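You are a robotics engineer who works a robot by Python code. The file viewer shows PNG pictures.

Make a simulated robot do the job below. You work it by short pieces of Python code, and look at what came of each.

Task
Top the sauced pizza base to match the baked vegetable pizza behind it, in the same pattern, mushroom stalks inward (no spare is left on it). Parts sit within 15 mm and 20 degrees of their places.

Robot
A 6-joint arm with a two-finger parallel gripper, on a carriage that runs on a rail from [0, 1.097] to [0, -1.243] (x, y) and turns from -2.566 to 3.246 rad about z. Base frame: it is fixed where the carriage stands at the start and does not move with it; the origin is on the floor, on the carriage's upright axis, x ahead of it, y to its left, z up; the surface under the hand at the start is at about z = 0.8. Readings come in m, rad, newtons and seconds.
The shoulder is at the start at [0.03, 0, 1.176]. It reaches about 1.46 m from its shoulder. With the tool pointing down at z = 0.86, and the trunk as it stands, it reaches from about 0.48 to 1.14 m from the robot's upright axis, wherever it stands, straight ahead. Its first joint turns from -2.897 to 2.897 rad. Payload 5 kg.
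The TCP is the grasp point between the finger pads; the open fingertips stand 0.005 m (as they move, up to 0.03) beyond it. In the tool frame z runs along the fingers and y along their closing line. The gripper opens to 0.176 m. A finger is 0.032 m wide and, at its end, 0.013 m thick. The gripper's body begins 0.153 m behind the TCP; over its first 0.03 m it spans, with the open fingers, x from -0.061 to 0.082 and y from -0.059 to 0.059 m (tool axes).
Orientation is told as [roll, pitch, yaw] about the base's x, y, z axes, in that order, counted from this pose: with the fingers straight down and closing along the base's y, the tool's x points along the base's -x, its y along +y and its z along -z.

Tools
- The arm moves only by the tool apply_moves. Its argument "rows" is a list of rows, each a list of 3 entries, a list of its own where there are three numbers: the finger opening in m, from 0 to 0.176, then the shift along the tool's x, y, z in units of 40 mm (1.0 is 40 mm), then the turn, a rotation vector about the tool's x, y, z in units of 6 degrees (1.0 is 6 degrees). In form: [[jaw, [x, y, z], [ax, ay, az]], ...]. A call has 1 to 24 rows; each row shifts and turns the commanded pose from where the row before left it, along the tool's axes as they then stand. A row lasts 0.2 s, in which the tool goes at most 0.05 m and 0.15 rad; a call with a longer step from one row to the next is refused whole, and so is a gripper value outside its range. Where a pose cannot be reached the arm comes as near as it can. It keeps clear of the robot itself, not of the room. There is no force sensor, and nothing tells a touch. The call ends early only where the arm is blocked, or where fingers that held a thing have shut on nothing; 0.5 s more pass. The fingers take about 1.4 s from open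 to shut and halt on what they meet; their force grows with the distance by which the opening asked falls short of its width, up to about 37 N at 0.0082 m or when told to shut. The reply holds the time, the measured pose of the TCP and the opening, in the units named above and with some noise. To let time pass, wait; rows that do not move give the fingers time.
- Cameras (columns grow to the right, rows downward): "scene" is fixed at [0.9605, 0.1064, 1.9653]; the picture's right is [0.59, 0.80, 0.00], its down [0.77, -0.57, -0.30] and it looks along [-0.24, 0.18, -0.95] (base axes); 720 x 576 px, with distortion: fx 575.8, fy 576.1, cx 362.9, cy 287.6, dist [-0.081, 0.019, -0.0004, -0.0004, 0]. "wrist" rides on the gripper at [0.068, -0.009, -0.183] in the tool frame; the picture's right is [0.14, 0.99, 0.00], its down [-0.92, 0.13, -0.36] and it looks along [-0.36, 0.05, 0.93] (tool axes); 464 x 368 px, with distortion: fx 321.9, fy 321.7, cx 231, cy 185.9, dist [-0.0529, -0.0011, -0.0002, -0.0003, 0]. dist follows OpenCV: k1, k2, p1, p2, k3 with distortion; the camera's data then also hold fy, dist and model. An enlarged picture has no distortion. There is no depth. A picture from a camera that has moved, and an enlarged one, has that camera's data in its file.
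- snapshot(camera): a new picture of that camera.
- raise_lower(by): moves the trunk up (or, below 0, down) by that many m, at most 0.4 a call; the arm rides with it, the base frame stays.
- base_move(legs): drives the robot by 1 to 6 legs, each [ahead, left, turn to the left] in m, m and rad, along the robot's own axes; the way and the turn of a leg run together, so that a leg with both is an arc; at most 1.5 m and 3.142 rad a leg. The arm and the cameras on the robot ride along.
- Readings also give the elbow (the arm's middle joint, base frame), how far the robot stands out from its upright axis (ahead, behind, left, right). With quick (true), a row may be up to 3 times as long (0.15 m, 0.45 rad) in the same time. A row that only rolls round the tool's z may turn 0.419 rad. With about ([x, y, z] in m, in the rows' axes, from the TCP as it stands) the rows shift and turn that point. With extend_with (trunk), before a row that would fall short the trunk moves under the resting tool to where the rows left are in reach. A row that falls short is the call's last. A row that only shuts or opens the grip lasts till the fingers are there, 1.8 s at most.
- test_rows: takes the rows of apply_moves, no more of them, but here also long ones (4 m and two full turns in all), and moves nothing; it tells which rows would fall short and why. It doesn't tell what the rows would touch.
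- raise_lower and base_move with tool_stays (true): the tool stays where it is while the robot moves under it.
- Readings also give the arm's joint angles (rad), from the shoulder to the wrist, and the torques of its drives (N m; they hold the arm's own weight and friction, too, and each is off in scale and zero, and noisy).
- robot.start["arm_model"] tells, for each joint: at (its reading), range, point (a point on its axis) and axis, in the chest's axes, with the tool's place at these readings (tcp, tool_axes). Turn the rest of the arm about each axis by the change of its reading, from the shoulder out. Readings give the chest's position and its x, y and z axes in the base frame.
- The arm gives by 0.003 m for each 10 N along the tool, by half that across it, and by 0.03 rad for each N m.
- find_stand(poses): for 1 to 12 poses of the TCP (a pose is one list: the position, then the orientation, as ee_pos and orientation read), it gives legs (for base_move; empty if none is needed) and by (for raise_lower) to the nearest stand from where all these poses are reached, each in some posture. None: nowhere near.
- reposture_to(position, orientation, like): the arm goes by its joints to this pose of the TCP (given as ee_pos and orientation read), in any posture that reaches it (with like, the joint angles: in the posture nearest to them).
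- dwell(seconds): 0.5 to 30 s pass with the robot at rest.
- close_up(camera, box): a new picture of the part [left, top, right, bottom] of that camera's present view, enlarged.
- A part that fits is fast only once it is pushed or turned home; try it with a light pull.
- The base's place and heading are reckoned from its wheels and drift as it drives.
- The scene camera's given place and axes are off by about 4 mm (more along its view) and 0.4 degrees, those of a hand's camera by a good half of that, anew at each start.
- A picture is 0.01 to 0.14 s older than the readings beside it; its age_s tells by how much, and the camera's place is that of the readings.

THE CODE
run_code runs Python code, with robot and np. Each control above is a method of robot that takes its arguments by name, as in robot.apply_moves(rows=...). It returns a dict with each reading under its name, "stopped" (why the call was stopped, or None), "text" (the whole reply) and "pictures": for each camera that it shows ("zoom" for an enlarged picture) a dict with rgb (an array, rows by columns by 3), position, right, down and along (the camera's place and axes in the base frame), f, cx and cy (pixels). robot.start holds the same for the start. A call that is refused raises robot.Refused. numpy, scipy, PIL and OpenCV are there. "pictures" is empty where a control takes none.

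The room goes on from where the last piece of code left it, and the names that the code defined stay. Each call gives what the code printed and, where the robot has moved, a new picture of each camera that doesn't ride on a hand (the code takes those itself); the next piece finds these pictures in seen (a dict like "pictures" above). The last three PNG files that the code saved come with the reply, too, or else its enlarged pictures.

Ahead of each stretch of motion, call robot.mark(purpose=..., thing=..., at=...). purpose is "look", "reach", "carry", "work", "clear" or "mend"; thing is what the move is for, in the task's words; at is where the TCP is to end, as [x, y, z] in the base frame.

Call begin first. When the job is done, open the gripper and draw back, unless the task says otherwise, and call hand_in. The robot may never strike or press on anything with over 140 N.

Request:
begin()

```text
The code runs in /workdir/runs/start0.
clock: 0.0
ee_pos: [0.7344, -0.1769, 1.0797]
orientation: [0.0, 0.001, 0.0]
width: 0.176
joint angles: [0.246, 0.525, 0.0, 1.836, 0.0, 0.78, -0.246]
joint torques: [2.91, -55.63, -7.41, -16.03, -0.39, 0.35, 0.1]
elbow: [0.3831, -0.0912, 1.7153]
trunk travel left (down, up): [-0.143, 0.207]
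robot x, y, heading: [0.0008, -0.0004, 0.004]
stands out: [0.801, 0.247, 1.327, 1.473]
chest position: [-0.0004, 0.0002, 1.1757]
chest axes: [[1.0, 0.0, 0.0], [0.0, 1.0, 0.0], [0.0, 0.0, 1.0]]
at 0 s; pictures: scene
```

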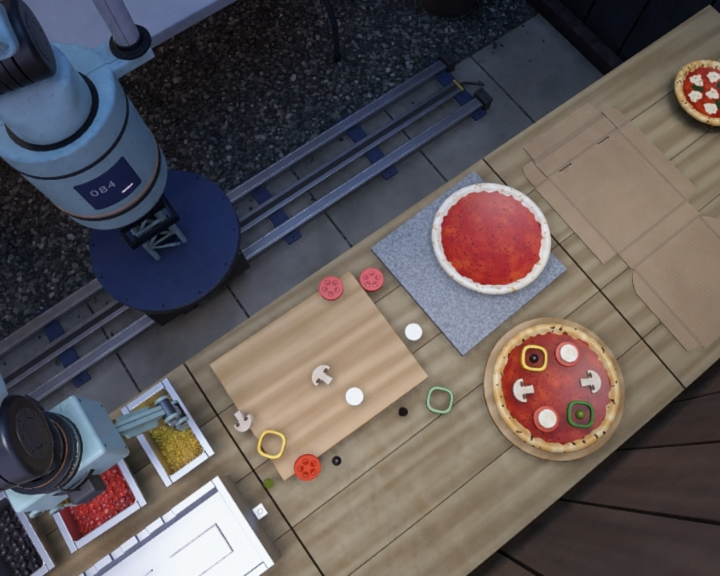

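```python
print(robot.start.keys())
print(robot.start['arm_model'])
p=robot.start['pictures']['scene']
print({k:v for k,v in p.items() if k!='rgb'})
z1=robot.close_up(camera='scene',box=[475,310,635,470])
z2=robot.close_up(camera='scene',box=[300,250,480,430])
z3=robot.close_up(camera='scene',box=[215,350,375,510])
for z in (z1,z2,z3):
    print(z['text']); print({k:(v if k!='rgb' else v.shape) for k,v in z['pictures']['zoom'].items()})
```

```text
dict_keys(['stopped', 'text', 'clock', 'ee_pos', 'orientation', 'width', 'joint angles', 'joint torques', 'elbow', 'trunk travel left (down, up)', 'robot x, y, heading', 'stands out', 'chest position', 'chest axes', 'pictures', 'arm_model'])
{'at': [0.24627, 0.52552, 0.0, 1.83661, 0.0, 0.77929, -0.24627], 'range': [[-2.86234, 2.86234], [-1.46608, 2.05949], [0.0, 0.0], [0.03491, 2.56563], [-2.86234, 2.86234], [-2.00713, 2.00713], [-3.00197, 3.00197]], 'point': [[0.03, 0.0, -0.178], [0.03, 0.0, 0.0], [0.1248, -0.0238, 0.1686], [0.3838, -0.0889, 0.5394], [0.5175, -0.1225, 0.4639], [0.7355, -0.1773, 0.2364], [0.7355, -0.1773, 0.1664]], 'axis': [[0.0, 0.0, -1.0], [0.2437, 0.9698, 0.0], [0.0, 0.0, 0.0], [0.2437, 0.9698, 0.0], [0.6817, -0.1713, -0.7113], [0.2437, 0.9699, 0.0], [0.0001, 0.0, -1.0]], 'slides': [False, False, False, False, False, False, False], 'tcp': [0.7355, -0.1773, -0.0966], 'tool_axes': [[-1.0, -0.0001, -0.0001], [-0.0001, 1.0, 0.0], [0.0001, 0.0, -1.0]]}
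{'position': array([0.9605, 0.1064, 1.9653]), 'right': array([0.5938, 0.8046, 0.    ]), 'down': array([ 0.7683, -0.567 , -0.2972]), 'along': array([-0.2391,  0.1765, -0.9548]), 'f': 575.8, 'cx': 362.9, 'cy': 287.6, 'fy': 576.1, 'dist': array([-0.081 ,  0.019 , -0.0004, -0.0004,  0.    ]), 'model': 'radial', 'age_s': 0.051}
3.51 times; it has an f, cx and cy of its own
{'position': array([0.9605, 0.1064, 1.9653]), 'right': array([0.5938, 0.8046, 0.    ]), 'down': array([ 0.7683, -0.567 , -0.2972]), 'along': array([-0.2391,  0.1765, -0.9548]), 'f': 2021.5, 'cx': -328.1, 'cy': -79.0, 'age_s': 0.051, 'rgb': (579, 720, 3)}
3.19 times; it has an f, cx and cy of its own
{'position': array([0.9605, 0.1064, 1.9653]), 'right': array([0.5938, 0.8046, 0.    ]), 'down': array([ 0.7683, -0.567 , -0.2972]), 'along': array([-0.2391,  0.1765, -0.9548]), 'f': 1837.7, 'cx': 272.4, 'cy': 120.1, 'age_s': 0.051, 'rgb': (579, 720, 3)}
3.53 times; it has an f, cx and cy of its own
{'position': array([0.9605, 0.1064, 1.9653]), 'right': array([0.5938, 0.8046, 0.    ]), 'down': array([ 0.7683, -0.567 , -0.2972]), 'along': array([-0.2391,  0.1765, -0.9548]), 'f': 2034.2, 'cx': 603.9, 'cy': -220.8, 'age_s': 0.051, 'rgb': (579, 720, 3)}
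at 0 s; pictures: 002_zoom.png, 003_zoom.png, 004_zoom.png
```

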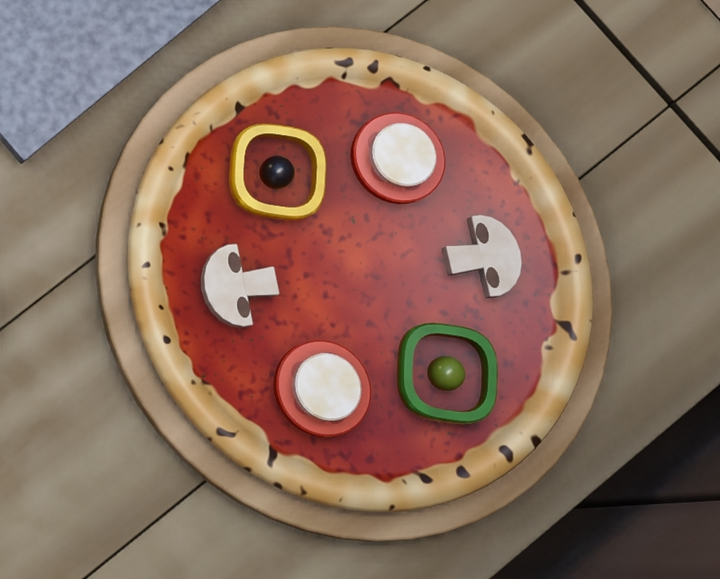

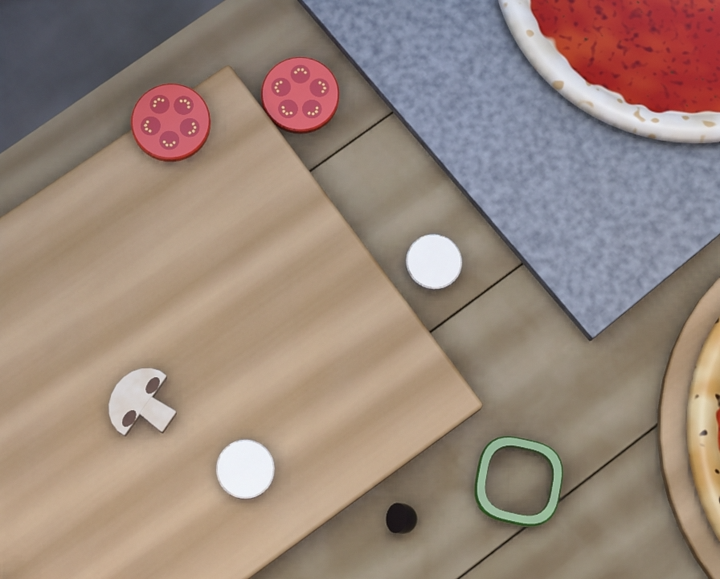

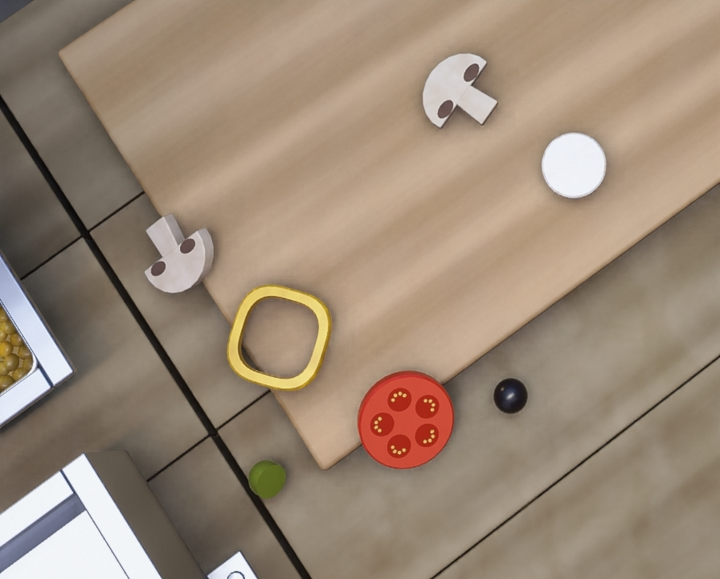

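```python
from PIL import Image
import cv2
Z={}
def zoom(name,box,cam='scene'):
    z=robot.close_up(camera=cam,box=box)['pictures']['zoom']; Z[name]=z; return z
def mosaic(ims,fn,cols=3,size=None):
    if size: ims=[cv2.resize(i,size,interpolation=cv2.INTER_CUBIC) for i in ims]
    h,w=ims[0].shape[:2]; rows=(len(ims)+cols-1)//cols
    M=np.zeros((rows*h,cols*w,3),np.uint8)
    for k,i in enumerate(ims): M[(k//cols)*h:(k//cols+1)*h,(k%cols)*w:(k%cols+1)*w]=i
    Image.fromarray(M).save(fn)
items={'tomA':(331,288),'tomB':(371,279),'tomC':(307,467),'mozA':(413,332),'mozB':(354,397),'mushA':(321,375),'mushB':(242,421),'yel':(271,444),'grn':(439,400),'blkA':(403,412),'blkB':(336,461),'golive':(268,483)}
ims=[]
for k,(u,v) in items.items():
    z=zoom(k,[u-25,v-20,u+25,v+20]); ims.append(z['rgb']); print(k,z['f'],z['rgb'].shape)
mosaic(ims[:6],'a.png',3,(480,386)); mosaic(ims[6:],'b.png',3,(480,386))
ims=[]
for k,(u,v) in {'m_yel':(534,358),'m_tom1':(567,354),'m_mush1':(591,381),'m_grn':(581,414),'m_tom2':(546,419),'m_mush2':(523,390)}.items():
    z=zoom(k,[u-25,v-20,u+25,v+20]); ims.append(z['rgb'])
mosaic(ims,'c.png',3,(480,386))
```

```text
tomA 8281.4 (579, 720, 3)
tomB 8281.4 (579, 720, 3)
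tomC 8073.7 (579, 720, 3)
mozA 8267.2 (579, 720, 3)
mozB 8244.5 (579, 720, 3)
mushA 8253.2 (579, 720, 3)
mushB 8107.3 (579, 720, 3)
yel 8090.5 (579, 720, 3)
grn 8192.5 (579, 720, 3)
blkA 8209.8 (579, 720, 3)
blkB 8124.2 (579, 720, 3)
golive 8007.4 (579, 720, 3)
at 0 s; pictures: a.png, b.png, c.png
```

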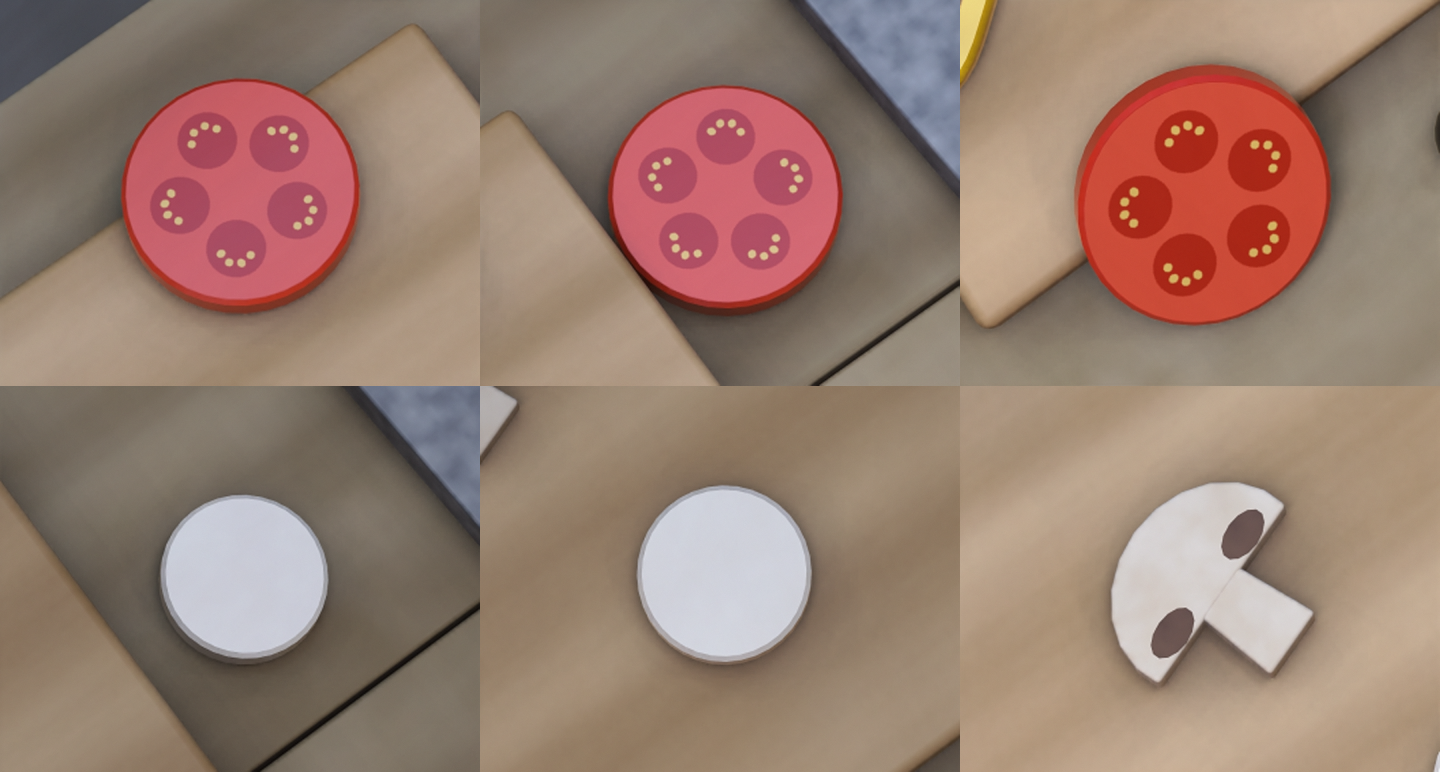

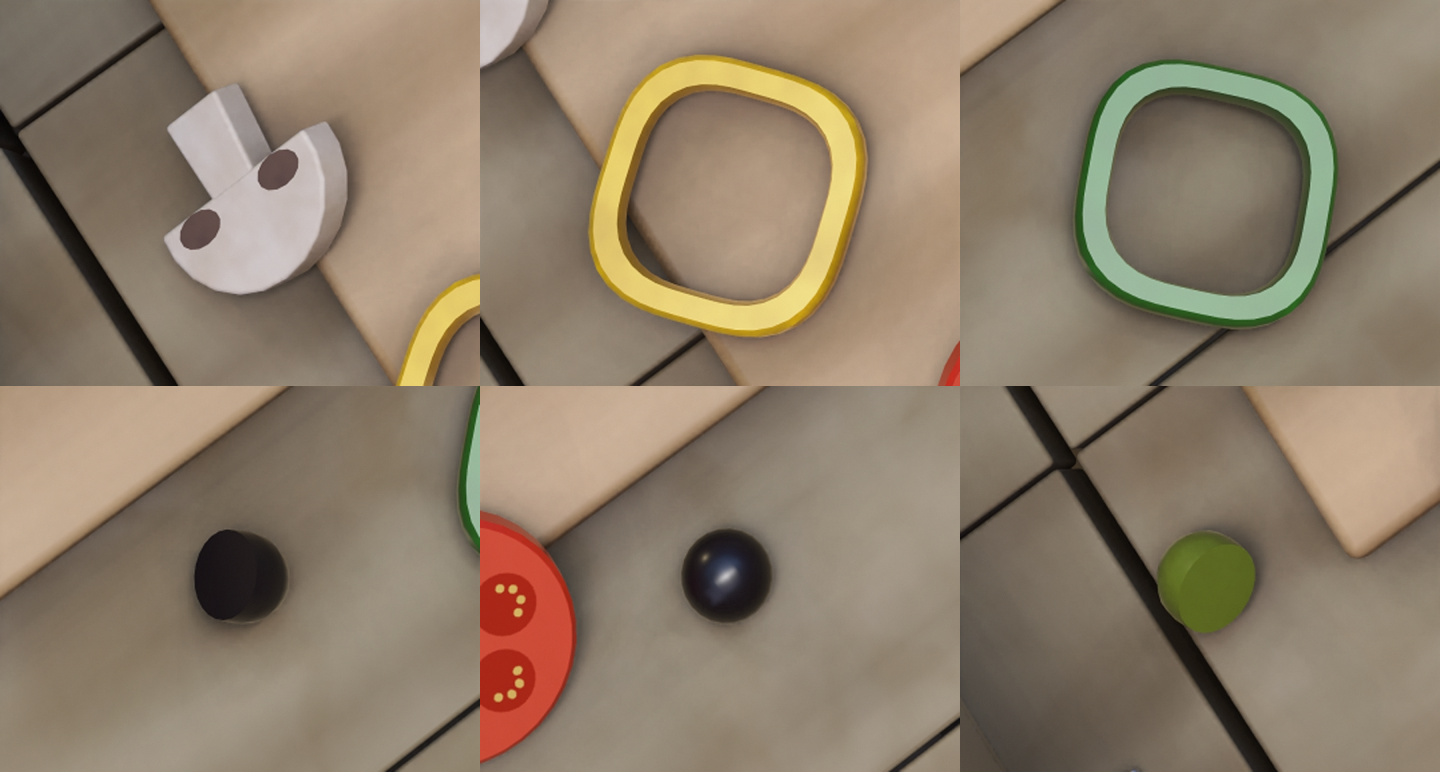

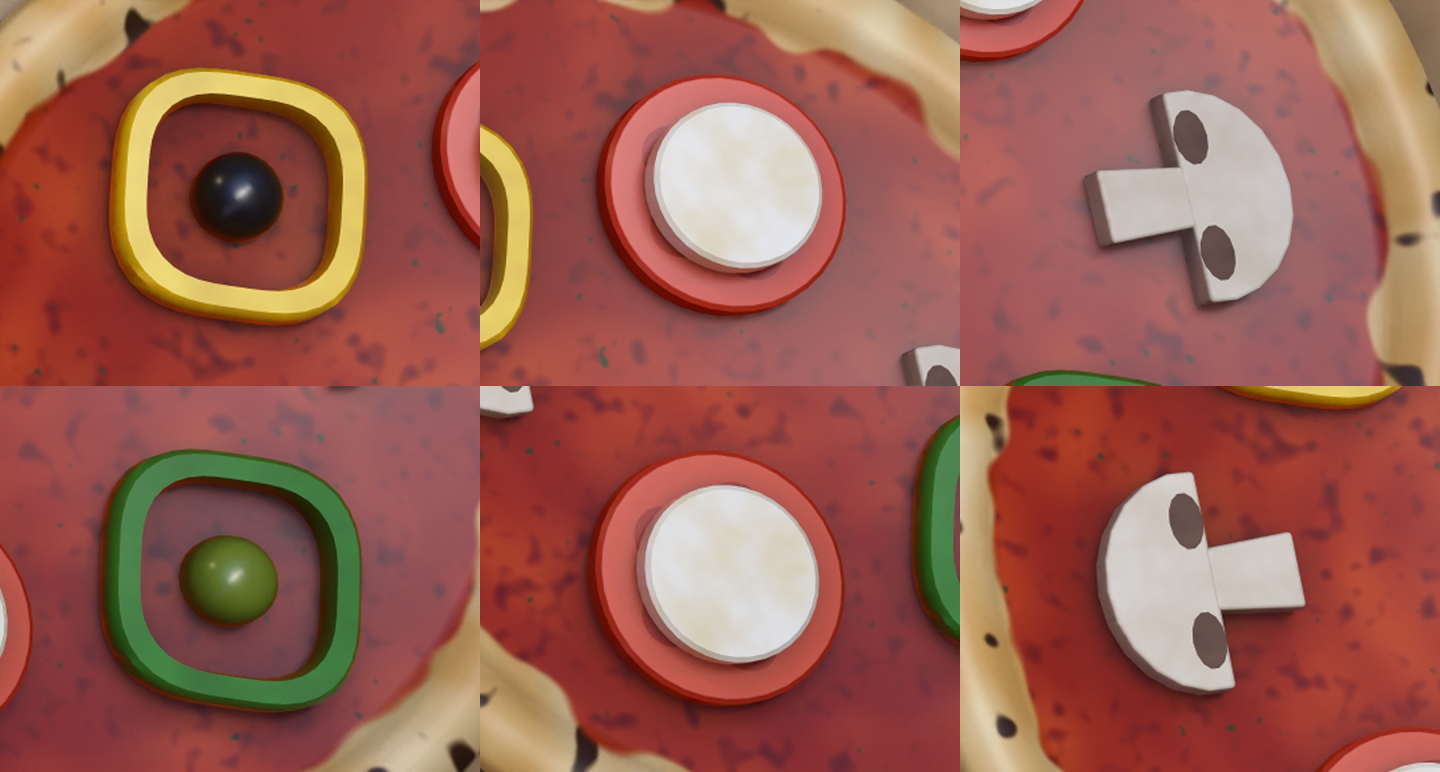

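```python
def ray(p,u,v):
    fx=p['f']; fy=p.get('fy',fx)
    if 'dist' in p and p['dist'] is not None:
        K=np.array([[fx,0,p['cx']],[0,fy,p['cy']],[0,0,1.]])
        x,y=cv2.undistortPoints(np.array([[[u,v]]],float),K,np.array(p['dist'],float))[0,0]
    else: x,y=(u-p['cx'])/fx,(v-p['cy'])/fy
    d=np.array(p['along'])+x*np.array(p['right'])+y*np.array(p['down'])
    return np.array(p['position'],float),d/np.linalg.norm(d)
def onz(p,u,v,z):
    o,d=ray(p,u,v); return o+d*(z-o[2])/d[2]
def proj(p,P):
    P=np.asarray(P,float); q=P-np.array(p['position'])
    zc=q@np.array(p['along']); x=q@np.array(p['right'])/zc; y=q@np.array(p['down'])/zc
    if 'dist' in p and p['dist'] is not None:
        k1,k2,p1,p2,k3=p['dist']; r2=x*x+y*y; s=1+k1*r2+k2*r2**2+k3*r2**3
        x,y=x*s+2*p1*x*y+p2*(r2+2*x*x), y*s+p1*(r2+2*y*y)+2*p2*x*y
    return np.stack([p['cx']+p['f']*x,p['cy']+p.get('fy',p['f'])*y],-1)
def ortho(p,xr,yr,z,res):
    # picture: up=+x, left=+y
    xs=np.arange(xr[1],xr[0],-res); ys=np.arange(yr[1],yr[0],-res)
    X,Y=np.meshgrid(xs,ys,indexing='ij')
    uv=proj(p,np.stack([X,Y,np.full_like(X,z)],-1)).astype(np.float32)
    return cv2.remap(p['rgb'],uv[...,0],uv[...,1],cv2.INTER_CUBIC)
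def tri(obs):
    A=np.zeros((3,3));b=np.zeros(3);rs=[]
    for p,u,v in obs:
        o,d=ray(p,u,v);M=np.eye(3)-np.outer(d,d);A+=M;b+=M@o;rs.append((o,M))
    P=np.linalg.solve(A,b); return P,[float(np.linalg.norm(M@(P-o))) for o,M in rs]
np.set_printoptions(precision=4,suppress=True)
S0=robot.snapshot(camera='scene')['pictures']['scene']
r=robot.snapshot(camera='wrist'); W0=r['pictures']['wrist']; print(r['text']); print({k:v for k,v in W0.items() if k!='rgb'})
Image.fromarray(cv2.resize(W0['rgb'],None,fx=2,fy=2,interpolation=cv2.INTER_CUBIC)).save('a.png')
Image.fromarray(ortho(S0,(0.4,1.35),(-0.5,1.2),0.8,0.00125)).save('b.png')
for k,(u,v) in items.items(): print(k,onz(S0,u,v,0.81))
print('base',onz(S0,491,238,0.82),'model',onz(S0,556,387,0.82))
z=zoom('base',[415,170,567,306]); Image.fromarray(z['rgb']).save('c.png')
```

```text
taken
{'position': array([ 0.6678, -0.1872,  1.2629]), 'right': array([-0.1377,  0.9905, -0.0005]), 'down': array([0.9231, 0.1285, 0.3624]), 'along': array([ 0.3589,  0.0495, -0.932 ]), 'f': 321.9, 'cx': 231.0, 'cy': 185.9, 'fy': 321.7, 'dist': array([-0.0529, -0.0011, -0.0002, -0.0003,  0.    ]), 'model': 'radial', 'age_s': 0.038}
tomA [0.6321 0.2655 0.81  ]
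tomB [0.6661 0.345  0.81  ]
tomC [0.899  0.0178 0.81  ]
mozA [0.8092 0.3461 0.81  ]
mozB [0.8441 0.1704 0.81  ]
mushA [0.7692 0.1429 0.81  ]
mushB [ 0.7514 -0.0359  0.81  ]
yel [ 0.8219 -0.0142  0.81  ]
grn [0.9495 0.3028 0.81  ]
blkA [0.9255 0.2309 0.81  ]
blkB [0.9229 0.0695 0.81  ]
golive [ 0.8792 -0.06    0.81  ]
base [0.7475 0.6061 0.82  ] model [1.0704 0.5052 0.82  ]
at 0 s; pictures: a.png, b.png, c.png
```

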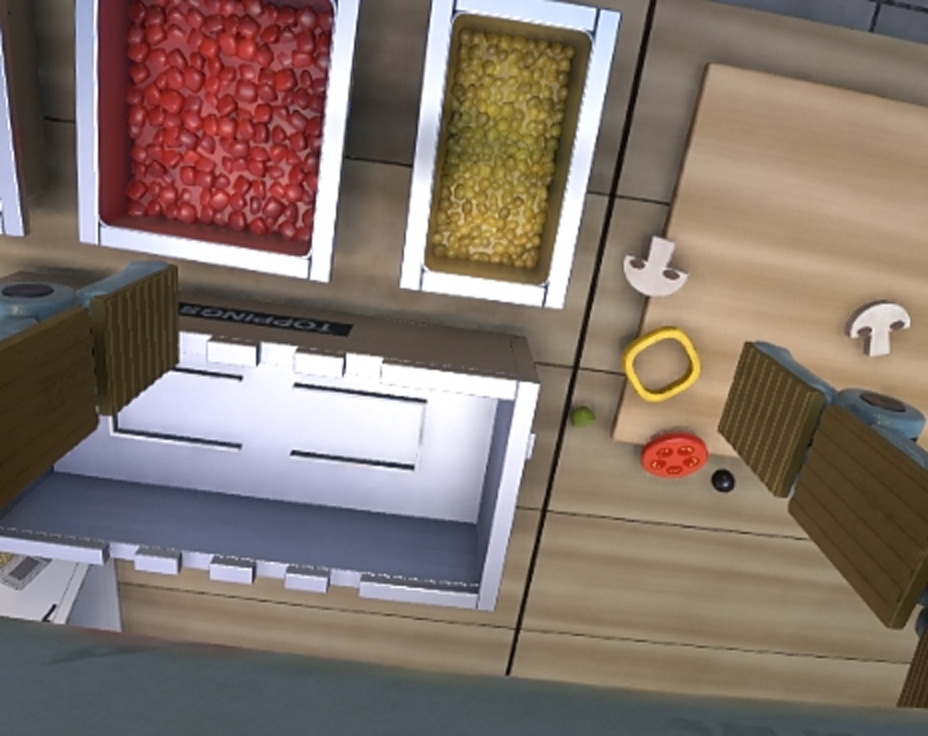

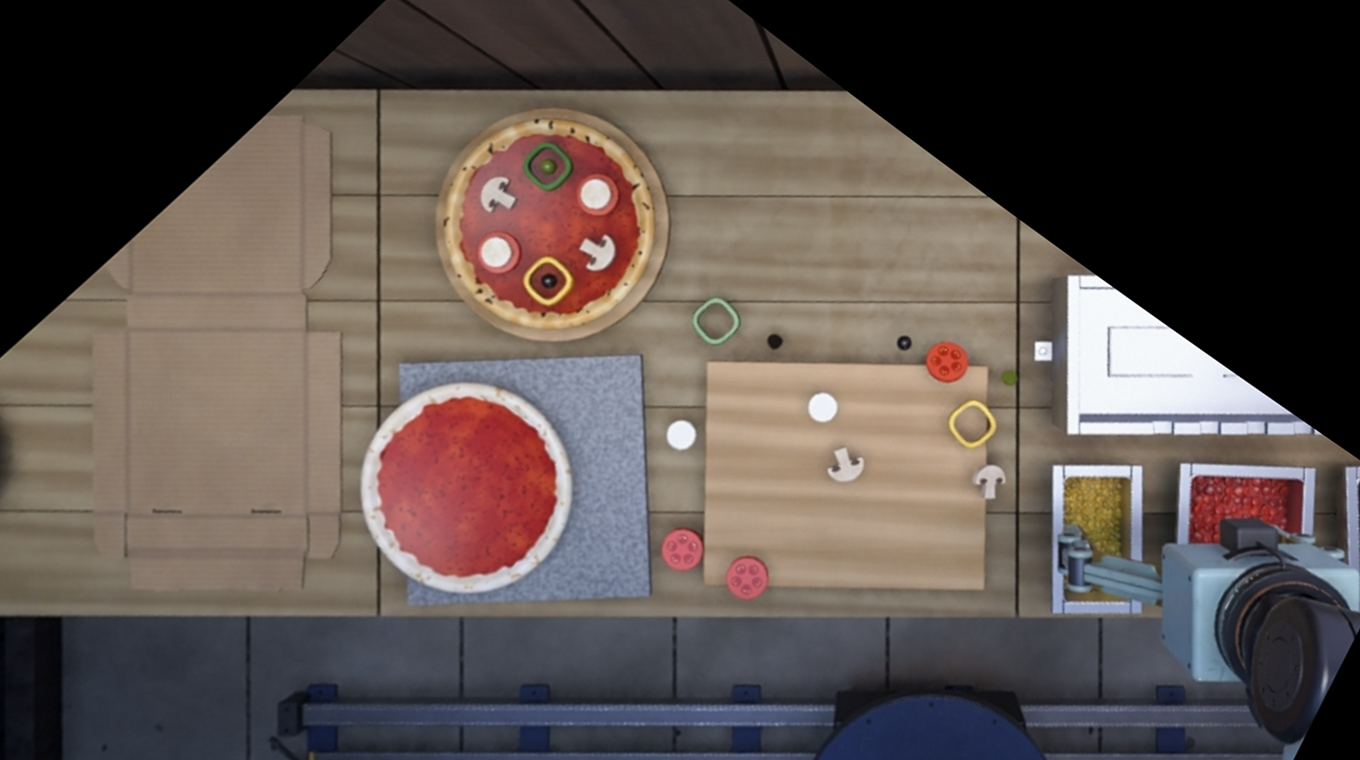

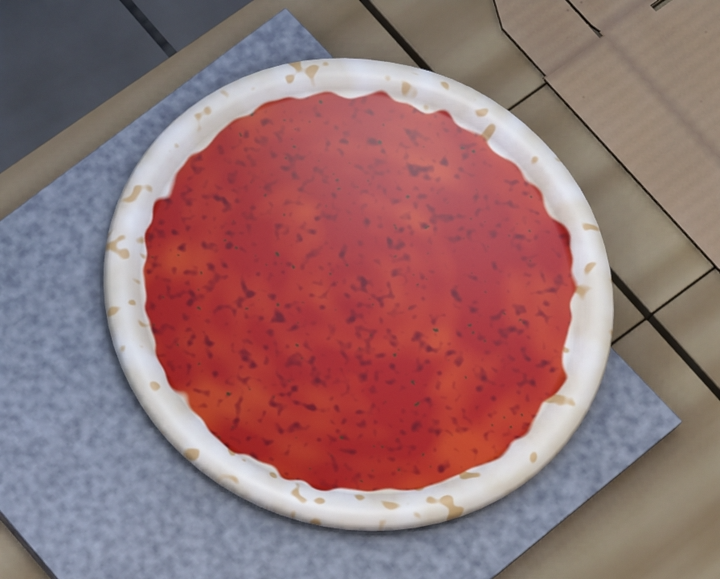

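```python
a=zoom('w_a',[275,170,375,255],'wrist'); b=zoom('w_b',[285,90,375,165],'wrist'); c=zoom('w_c',[272,193,312,223],'wrist')
Image.fromarray(cv2.resize(a['rgb'],None,fx=2,fy=2,interpolation=cv2.INTER_CUBIC)).save('a.png');Image.fromarray(cv2.resize(b['rgb'],None,fx=2,fy=2,interpolation=cv2.INTER_CUBIC)).save('b.png');Image.fromarray(cv2.resize(c['rgb'],None,fx=2,fy=2,interpolation=cv2.INTER_CUBIC)).save('c.png')
print(a['rgb'].shape,a['f'],b['f'],c['f'])
```

```text
(374, 464, 3) 1395.2 1571.6 3703.1
at 0 s; pictures: a.png, b.png, c.png
```

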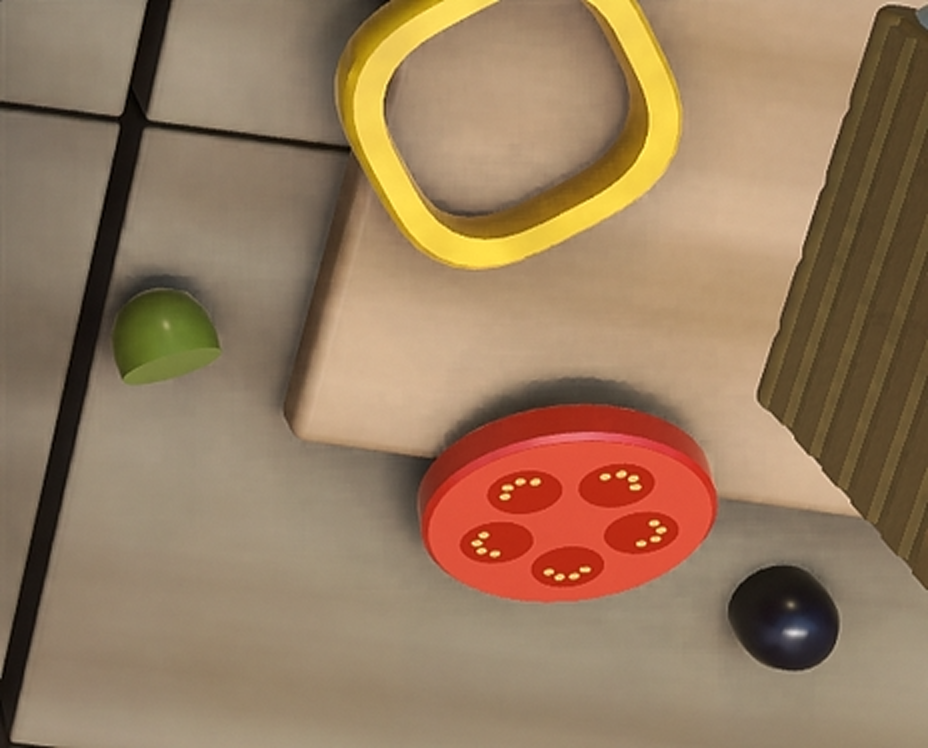

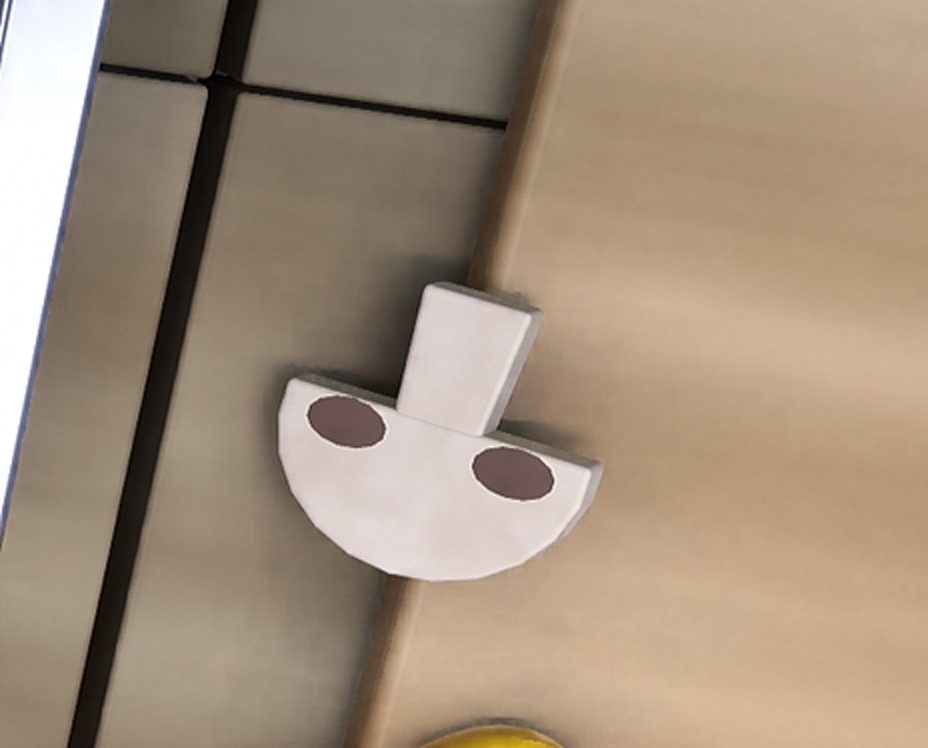

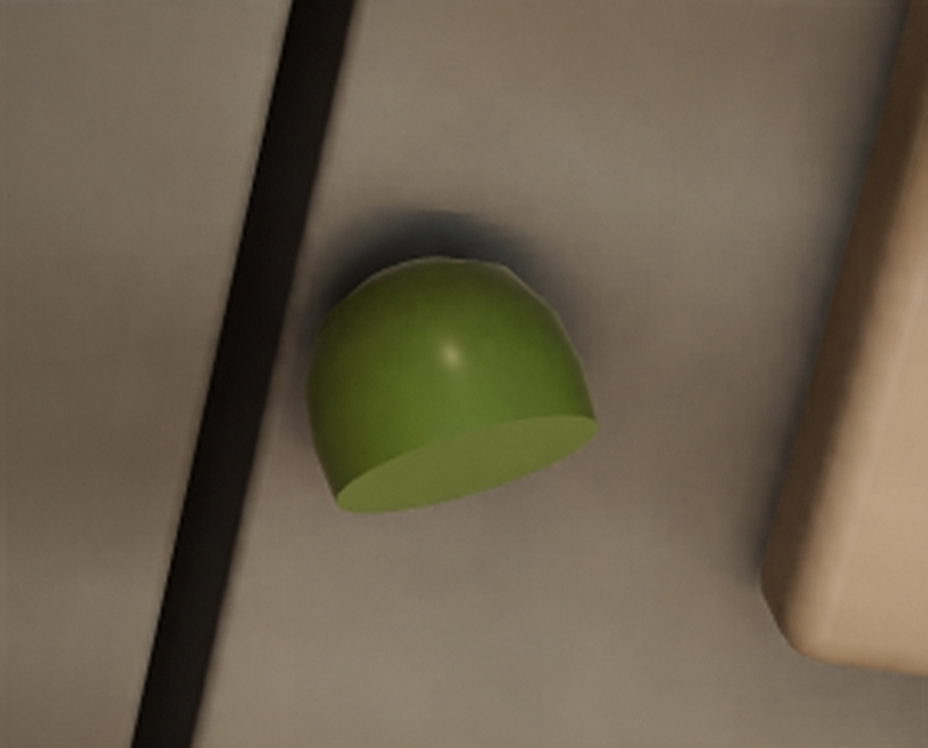

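```python
def m(name,u,v,off=(0,0),s=1.5): return (Z[name],(u-off[0]+.5)*s-.5,(v-off[1]+.5)*s-.5)
def w2(name,u,v): return (Z[name],(u+.5)/2-.5,(v+.5)/2-.5)
pairs={'spot-':((200,229),(346,421)),'spot+':((278,169),(513,473)),'st-':((168,128),(428,288)),'st+':((218,92),(533,314)),'cap-':((165,238),(291,381)),'cap+':((305,130),(591,470))}
for k,(s,w) in pairs.items(): print(k,*tri([m('mushB',*s),w2('w_b',*w)]))
# tomato C chambers
for s,w in [((1140,207),(524,492)),((1186,141),(617,485)),((1259,160),(641,533)),((1258,236),(568,567)),((1184,265),(496,542))]:
    print('tomC',*tri([m('tomC',*s,off=(960,0)),w2('w_a',*w)]))
a=zoom('s_j1',[235,455,285,495]); b=zoom('s_j2',[195,400,245,440]); c=zoom('w_c2',[415,140,464,185],'wrist'); d=zoom('w_j1',[270,170,310,200],'wrist')
mosaic([a['rgb'],b['rgb']],'a.png',2)
mosaic([c['rgb'],d['rgb']],'b.png',2,(928,748))
```

```text
spot- [ 0.7478 -0.0474  0.7932] [0.00248601602431115, 0.0024860160243110976]
spot+ [ 0.7496 -0.0258  0.8076] [0.0025925674400138965, 0.0025925674400138913]
st- [ 0.7265 -0.0412  0.7965] [0.002661339424650255, 0.002661339424650092]
st+ [ 0.7275 -0.0276  0.8036] [0.0030477860678413387, 0.003047786067841289]
cap- [ 0.7439 -0.0553  0.7871] [0.0024110007215786488, 0.0024110007215786934]
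cap+ [ 0.7469 -0.0163  0.8121] [0.002712613155076765, 0.002712613155076591]
tomC [0.8923 0.0072 0.8049] [0.002080630666275475, 0.0020806306662753257]
tomC [0.8873 0.0225 0.8078] [0.002227015388797001, 0.002227015388796914]
tomC [0.899  0.0321 0.8025] [0.002196547146668666, 0.0021965471466684414]
tomC [0.911  0.023  0.7968] [0.002208171469633141, 0.0022081714696330955]
tomC [0.9067 0.0075 0.7982] [0.0020958838449387485, 0.0020958838449387012]
at 0 s; pictures: a.png, b.png
```

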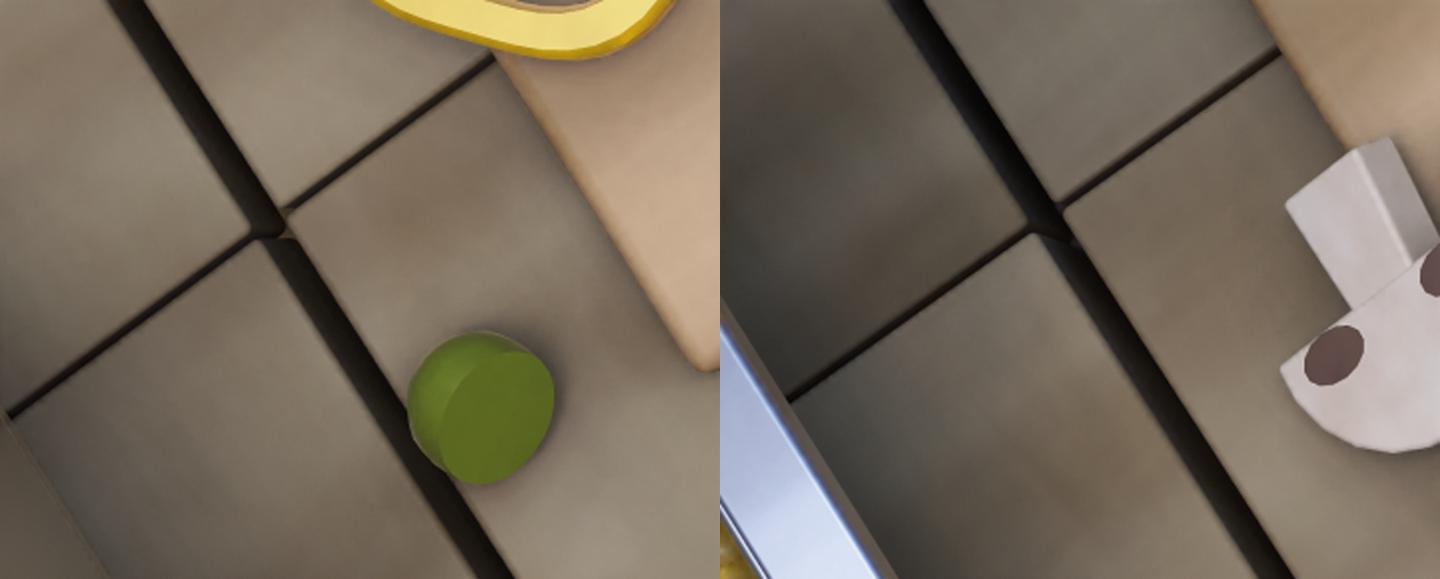

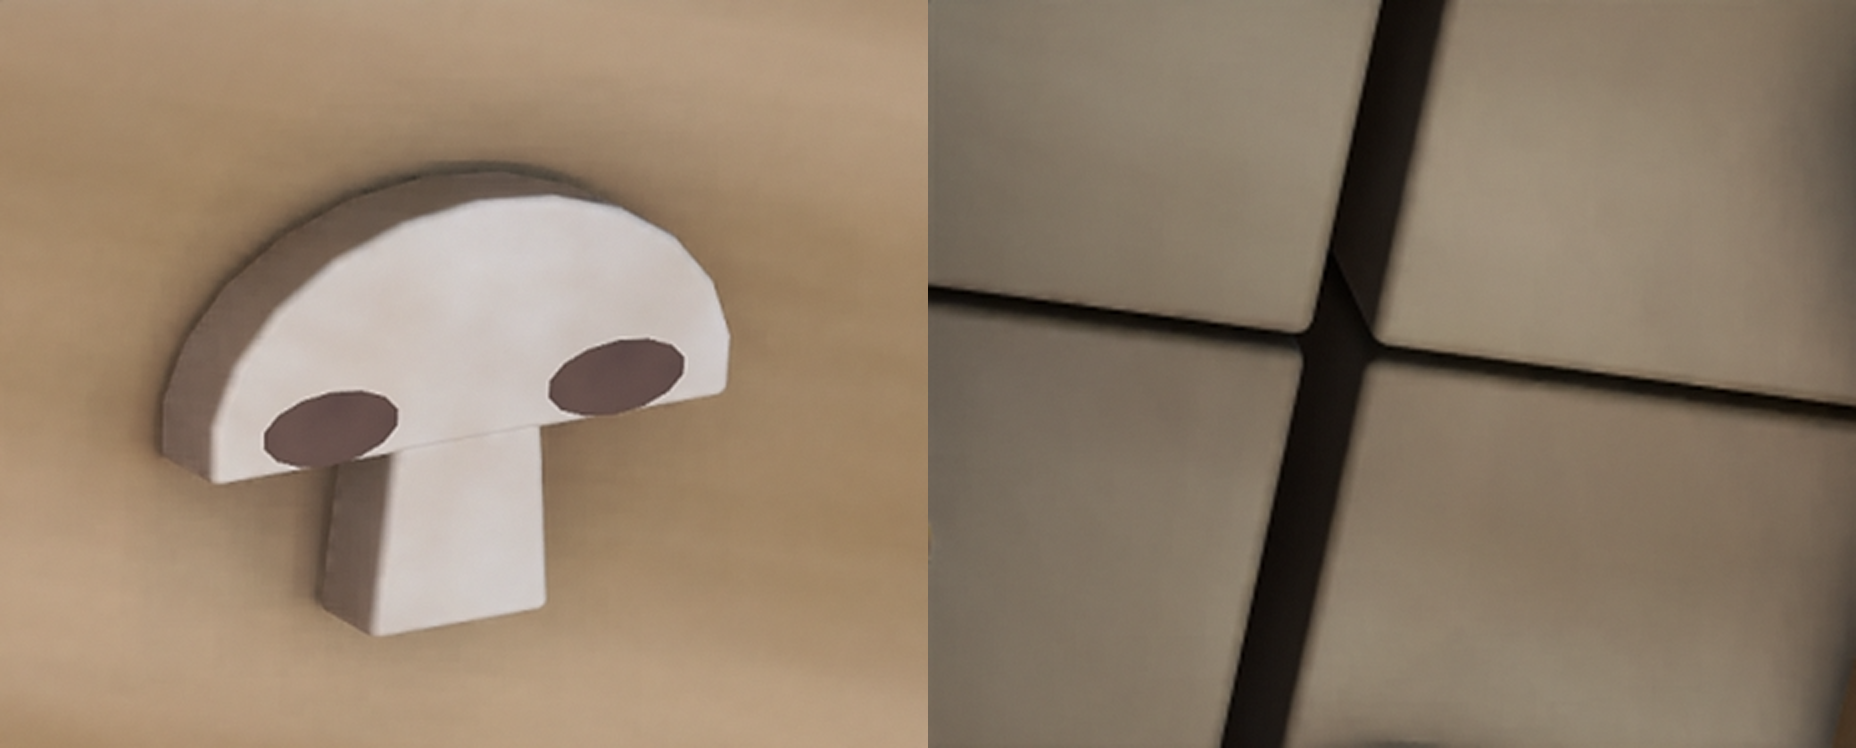

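```python
for k in ['w_a','w_b','w_c','w_c2','w_j1']: print(k,Z[k]['position'],Z[k]['along'],Z[k]['right'])
print('table j1',*tri([(Z['s_j1'],270,222),w2('w_j1',1337-928,346)]))
print('table j2',*tri([(Z['s_j2'],1046-720,218),w2('w_b',223,83)]))
for k,s,w in [('spot-',(1172,633),(331,428)),('spot+',(1243,534),(616,376)),('st-',(1272,674),(374,634)),('st+',(1313,613),(545,604)),('cap-',(1158,683),(215,484)),('cap+',(1284,506),(727,391))]:
    print('mushA',k,*tri([m('mushA',*s,off=(960,386)),w2('w_c2',*w)]))
Z['model']=z1['pictures']['zoom']
o1=ortho(Z['model'],(0.92,1.23),(0.355,0.665),0.805,0.00031)
o2=ortho(Z['base'],(0.59,0.90),(0.46,0.77),0.805,0.00031)
Image.fromarray(o1).save('a.png');Image.fromarray(o2).save('b.png')
a=zoom('s_bins',[100,365,300,576]); b=zoom('w_bins',[170,100,310,220],'wrist')
mosaic([a['rgb'],b['rgb']],'c.png',2,(928,748))
```

```text
w_a [ 0.6678 -0.1872  1.2629] [ 0.3589  0.0495 -0.932 ] [-0.1377  0.9905 -0.0005]
w_b [ 0.6678 -0.1872  1.2629] [ 0.3589  0.0495 -0.932 ] [-0.1377  0.9905 -0.0005]
w_c [ 0.6678 -0.1872  1.2629] [ 0.3589  0.0495 -0.932 ] [-0.1377  0.9905 -0.0005]
w_c2 [ 0.6678 -0.1872  1.2629] [ 0.3589  0.0495 -0.932 ] [-0.1377  0.9905 -0.0005]
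w_j1 [ 0.6678 -0.1872  1.2629] [ 0.3589  0.0495 -0.932 ] [-0.1377  0.9905 -0.0005]
table j1 [ 0.8389 -0.0729  0.7793] [0.0016688457038072431, 0.001668845703806934]
table j2 [ 0.7035 -0.0728  0.7764] [0.002712120100641702, 0.0027121201006419346]
mushA spot- [0.7716 0.1332 0.8061] [0.003312883232048935, 0.003312883232048619]
mushA spot+ [0.7633 0.1572 0.8062] [0.003426755209799823, 0.0034267552097999943]
mushA st- [0.7908 0.1453 0.805 ] [0.003460889691582891, 0.0034608896915827893]
mushA st+ [0.7856 0.1596 0.8056] [0.0034630368567047562, 0.0034630368567045637]
mushA cap- [0.7784 0.1249 0.8056] [0.0032954336491973937, 0.0032954336491974865]
mushA cap+ [0.7634 0.1677 0.8063] [0.0036305521508858754, 0.0036305521508862276]
at 0 s; pictures: a.png, b.png, c.png
```

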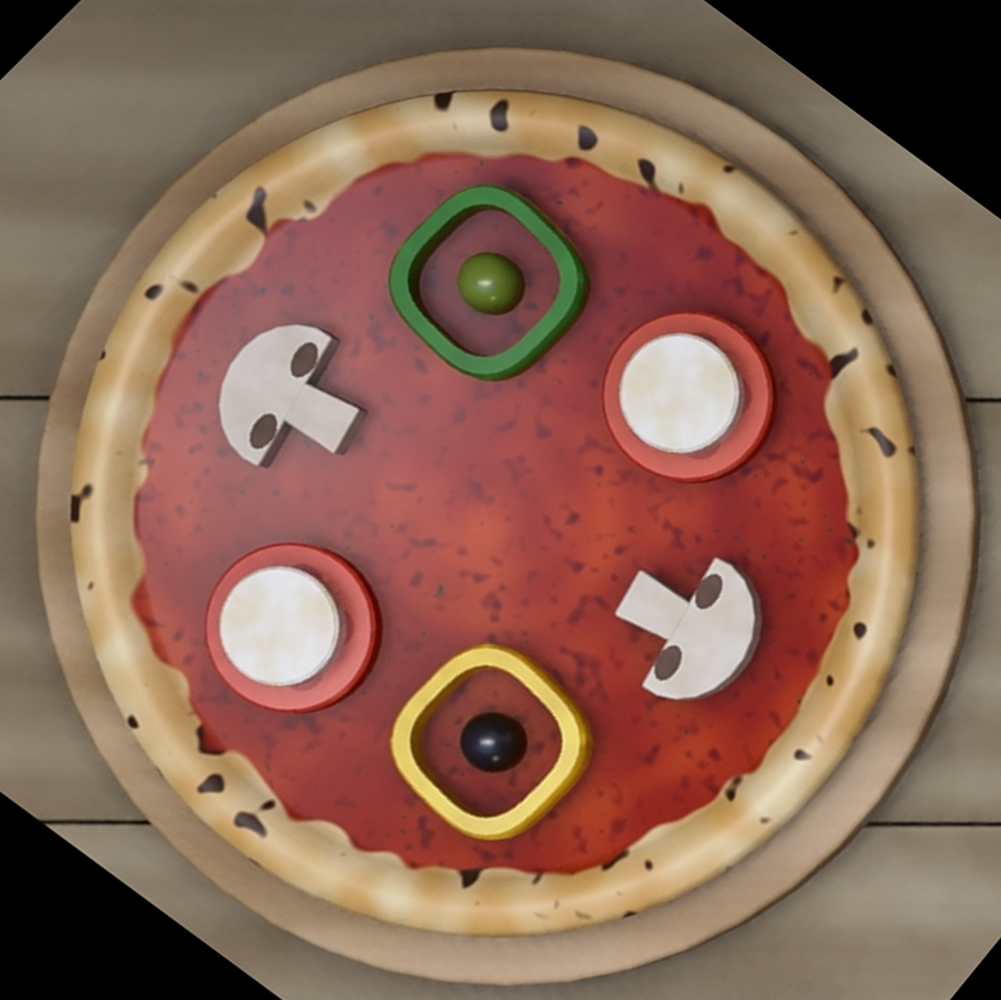

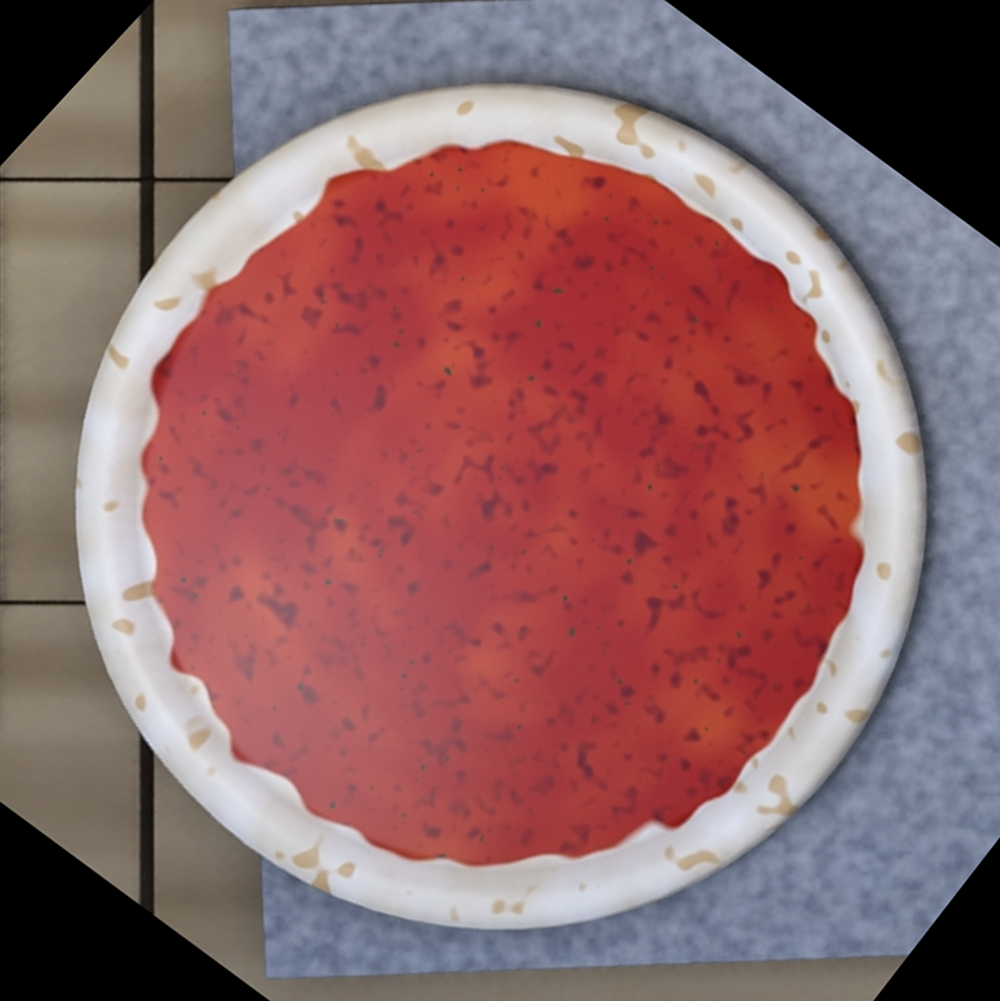

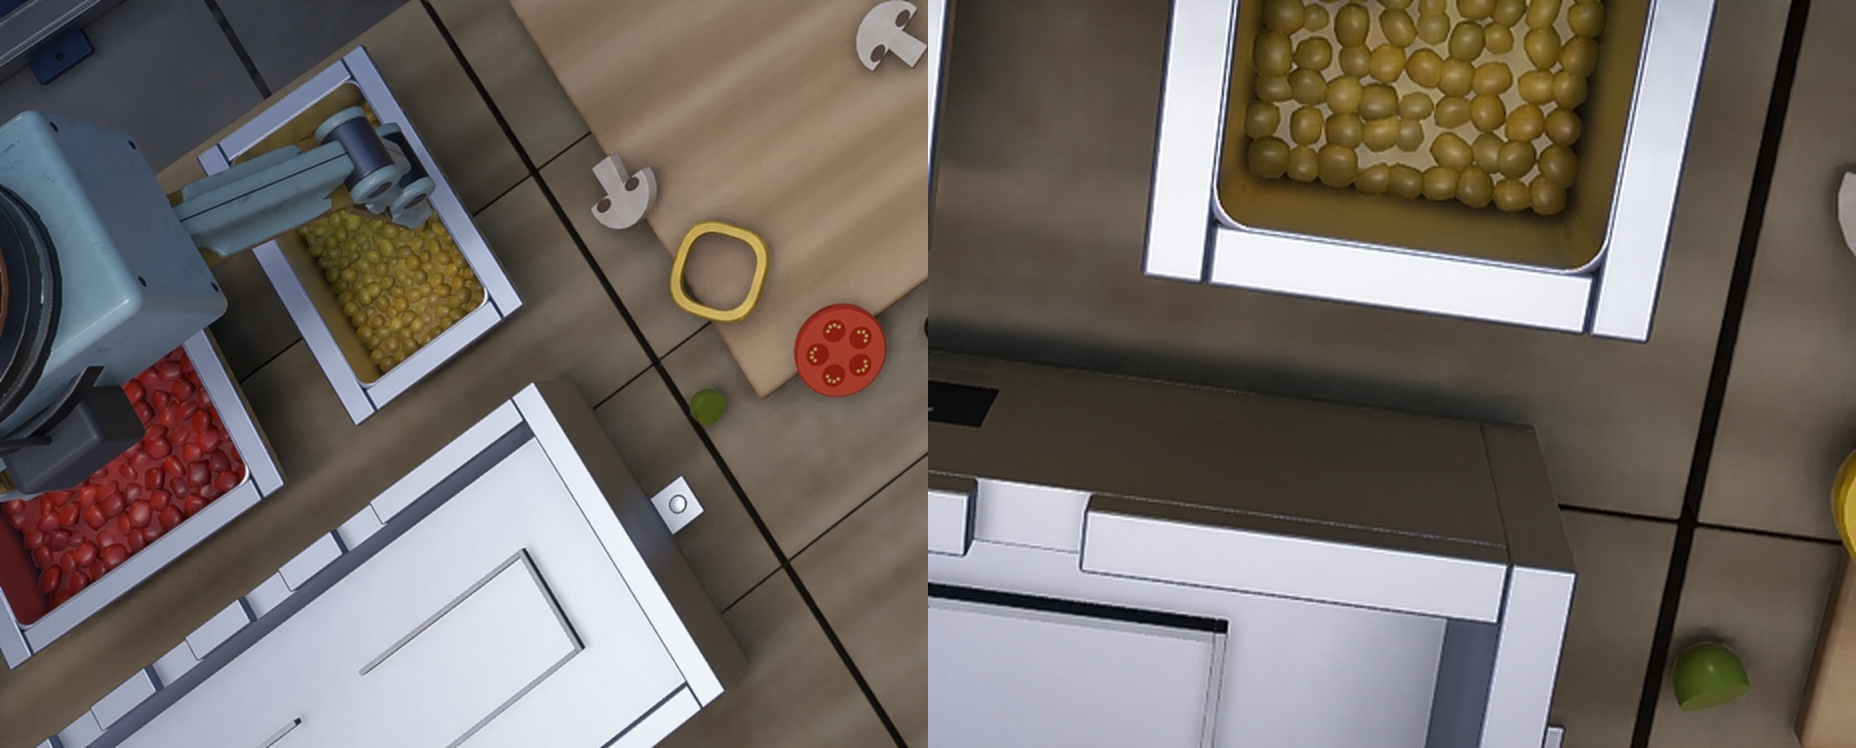

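```python
s=720/928
print('bin corner',*tri([m('s_bins',521,305,s=s),w2('w_bins',1647-928,341)]))
print('box top corner',*tri([m('s_bins',532,383,s=s),w2('w_bins',1575-928,572)]))
print('box bottom corner',*tri([m('s_bins',571,378,s=s),w2('w_bins',1533-928,427)]))
from scipy.spatial.transform import Rotation as Rot, Slerp
R0=np.diag([-1.,1,-1]); D=np.deg2rad
def Rof(o): return Rot.from_euler('xyz',o).as_matrix()@R0
def eul(R): return Rot.from_matrix(R@R0.T).as_euler('xyz')
def Ryp(yaw,pitch=0,roll=0): return Rof([D(roll),D(pitch),D(yaw)])
CMD={'p':np.array(robot.start['ee_pos'],float),'R':Rof(robot.start['orientation']),'w':0.176}
def torows(poses,p,R):
    rows=[]
    for (q,Q,w) in poses:
        rows.append([float(w),(R.T@(q-p)/0.04).tolist(),(Rot.from_matrix(R.T@Q).as_rotvec()/D(6)).tolist()]); p,R=q,Q
    return rows
def test(poses,p=None,R=None):
    r=robot.test_rows(rows=torows([(np.array(q,float),Q,CMD['w']) for q,Q in poses],CMD['p'],CMD['R'])); return r['text']
print(test([([0.92,0.07,0.9],Ryp(0)),([0.92,0.07,0.81],Ryp(0)),([0.92,0.07,0.9],Ryp(0)),([0.67,0.615,0.9],Ryp(0)),([0.67,0.615,0.83],Ryp(0)),([0.78,0.68,0.83],Ryp(-30))]))
print(test([([0.85,-0.05,0.95],Ryp(0,-30)),([0.86,-0.058,0.812],Ryp(0,-50)),([0.86,-0.058,0.9],Ryp(0,-50)),([0.83,0.3,0.9],Ryp(0,0)),([0.83,0.615,0.9],Ryp(0,50)),([0.83,0.615,0.835],Ryp(0,50))]))
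print(test([([0.85,-0.05,0.95],Ryp(0,-30)),([0.86,-0.058,0.812],Ryp(0,-50)),([0.86,-0.058,0.9],Ryp(0,-50)),([0.83,0.3,0.9],Ryp(-45,0)),([0.815,0.6,0.9],Ryp(-90,50)),([0.815,0.6,0.835],Ryp(-90,50))]))
print(robot.start['text'])
r=robot.snapshot(camera='wrist'); print(r.keys())
```

```text
bin corner [ 0.7758 -0.1064  0.8462] [0.002419242440596536, 0.002419242440596456]
box top corner [ 0.8188 -0.1174  0.8766] [0.0018210205456683456, 0.0018210205456681175]
box bottom corner [ 0.8177 -0.1175  0.782 ] [0.0016264429586015428, 0.0016264429586015303]
every row is in reach
would fall short: row 1, 2, 3, 4, 5, 6 (row 1: the arm can't take that pose from this posture; short by 0.039 m and 0.087 rad; no clear posture reaches the last pose from here; with extend_with the robot looks for a place from which the rows are in reach)
would fall short: row 1, 2, 3, 4, 5, 6 (row 1: the arm can't take that pose from this posture; short by 0.039 m and 0.087 rad; another posture of the arm reaches the last pose; with extend_with the robot looks for a place from which the rows are in reach)
clock: 0.0
ee_pos: [0.7344, -0.1769, 1.0797]
orientation: [0.0, 0.001, 0.0]
width: 0.176
joint angles: [0.246, 0.525, 0.0, 1.836, 0.0, 0.78, -0.246]
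joint torques: [2.91, -55.63, -7.41, -16.03, -0.39, 0.35, 0.1]
elbow: [0.3831, -0.0912, 1.7153]
trunk travel left (down, up): [-0.143, 0.207]
robot x, y, heading: [0.0008, -0.0004, 0.004]
stands out: [0.801, 0.247, 1.327, 1.473]
chest position: [-0.0004, 0.0002, 1.1757]
chest axes: [[1.0, 0.0, 0.0], [0.0, 1.0, 0.0], [0.0, 0.0, 1.0]]
dict_keys(['stopped', 'text', 'taken', 'pictures'])
at 0 s; pictures: scene
```

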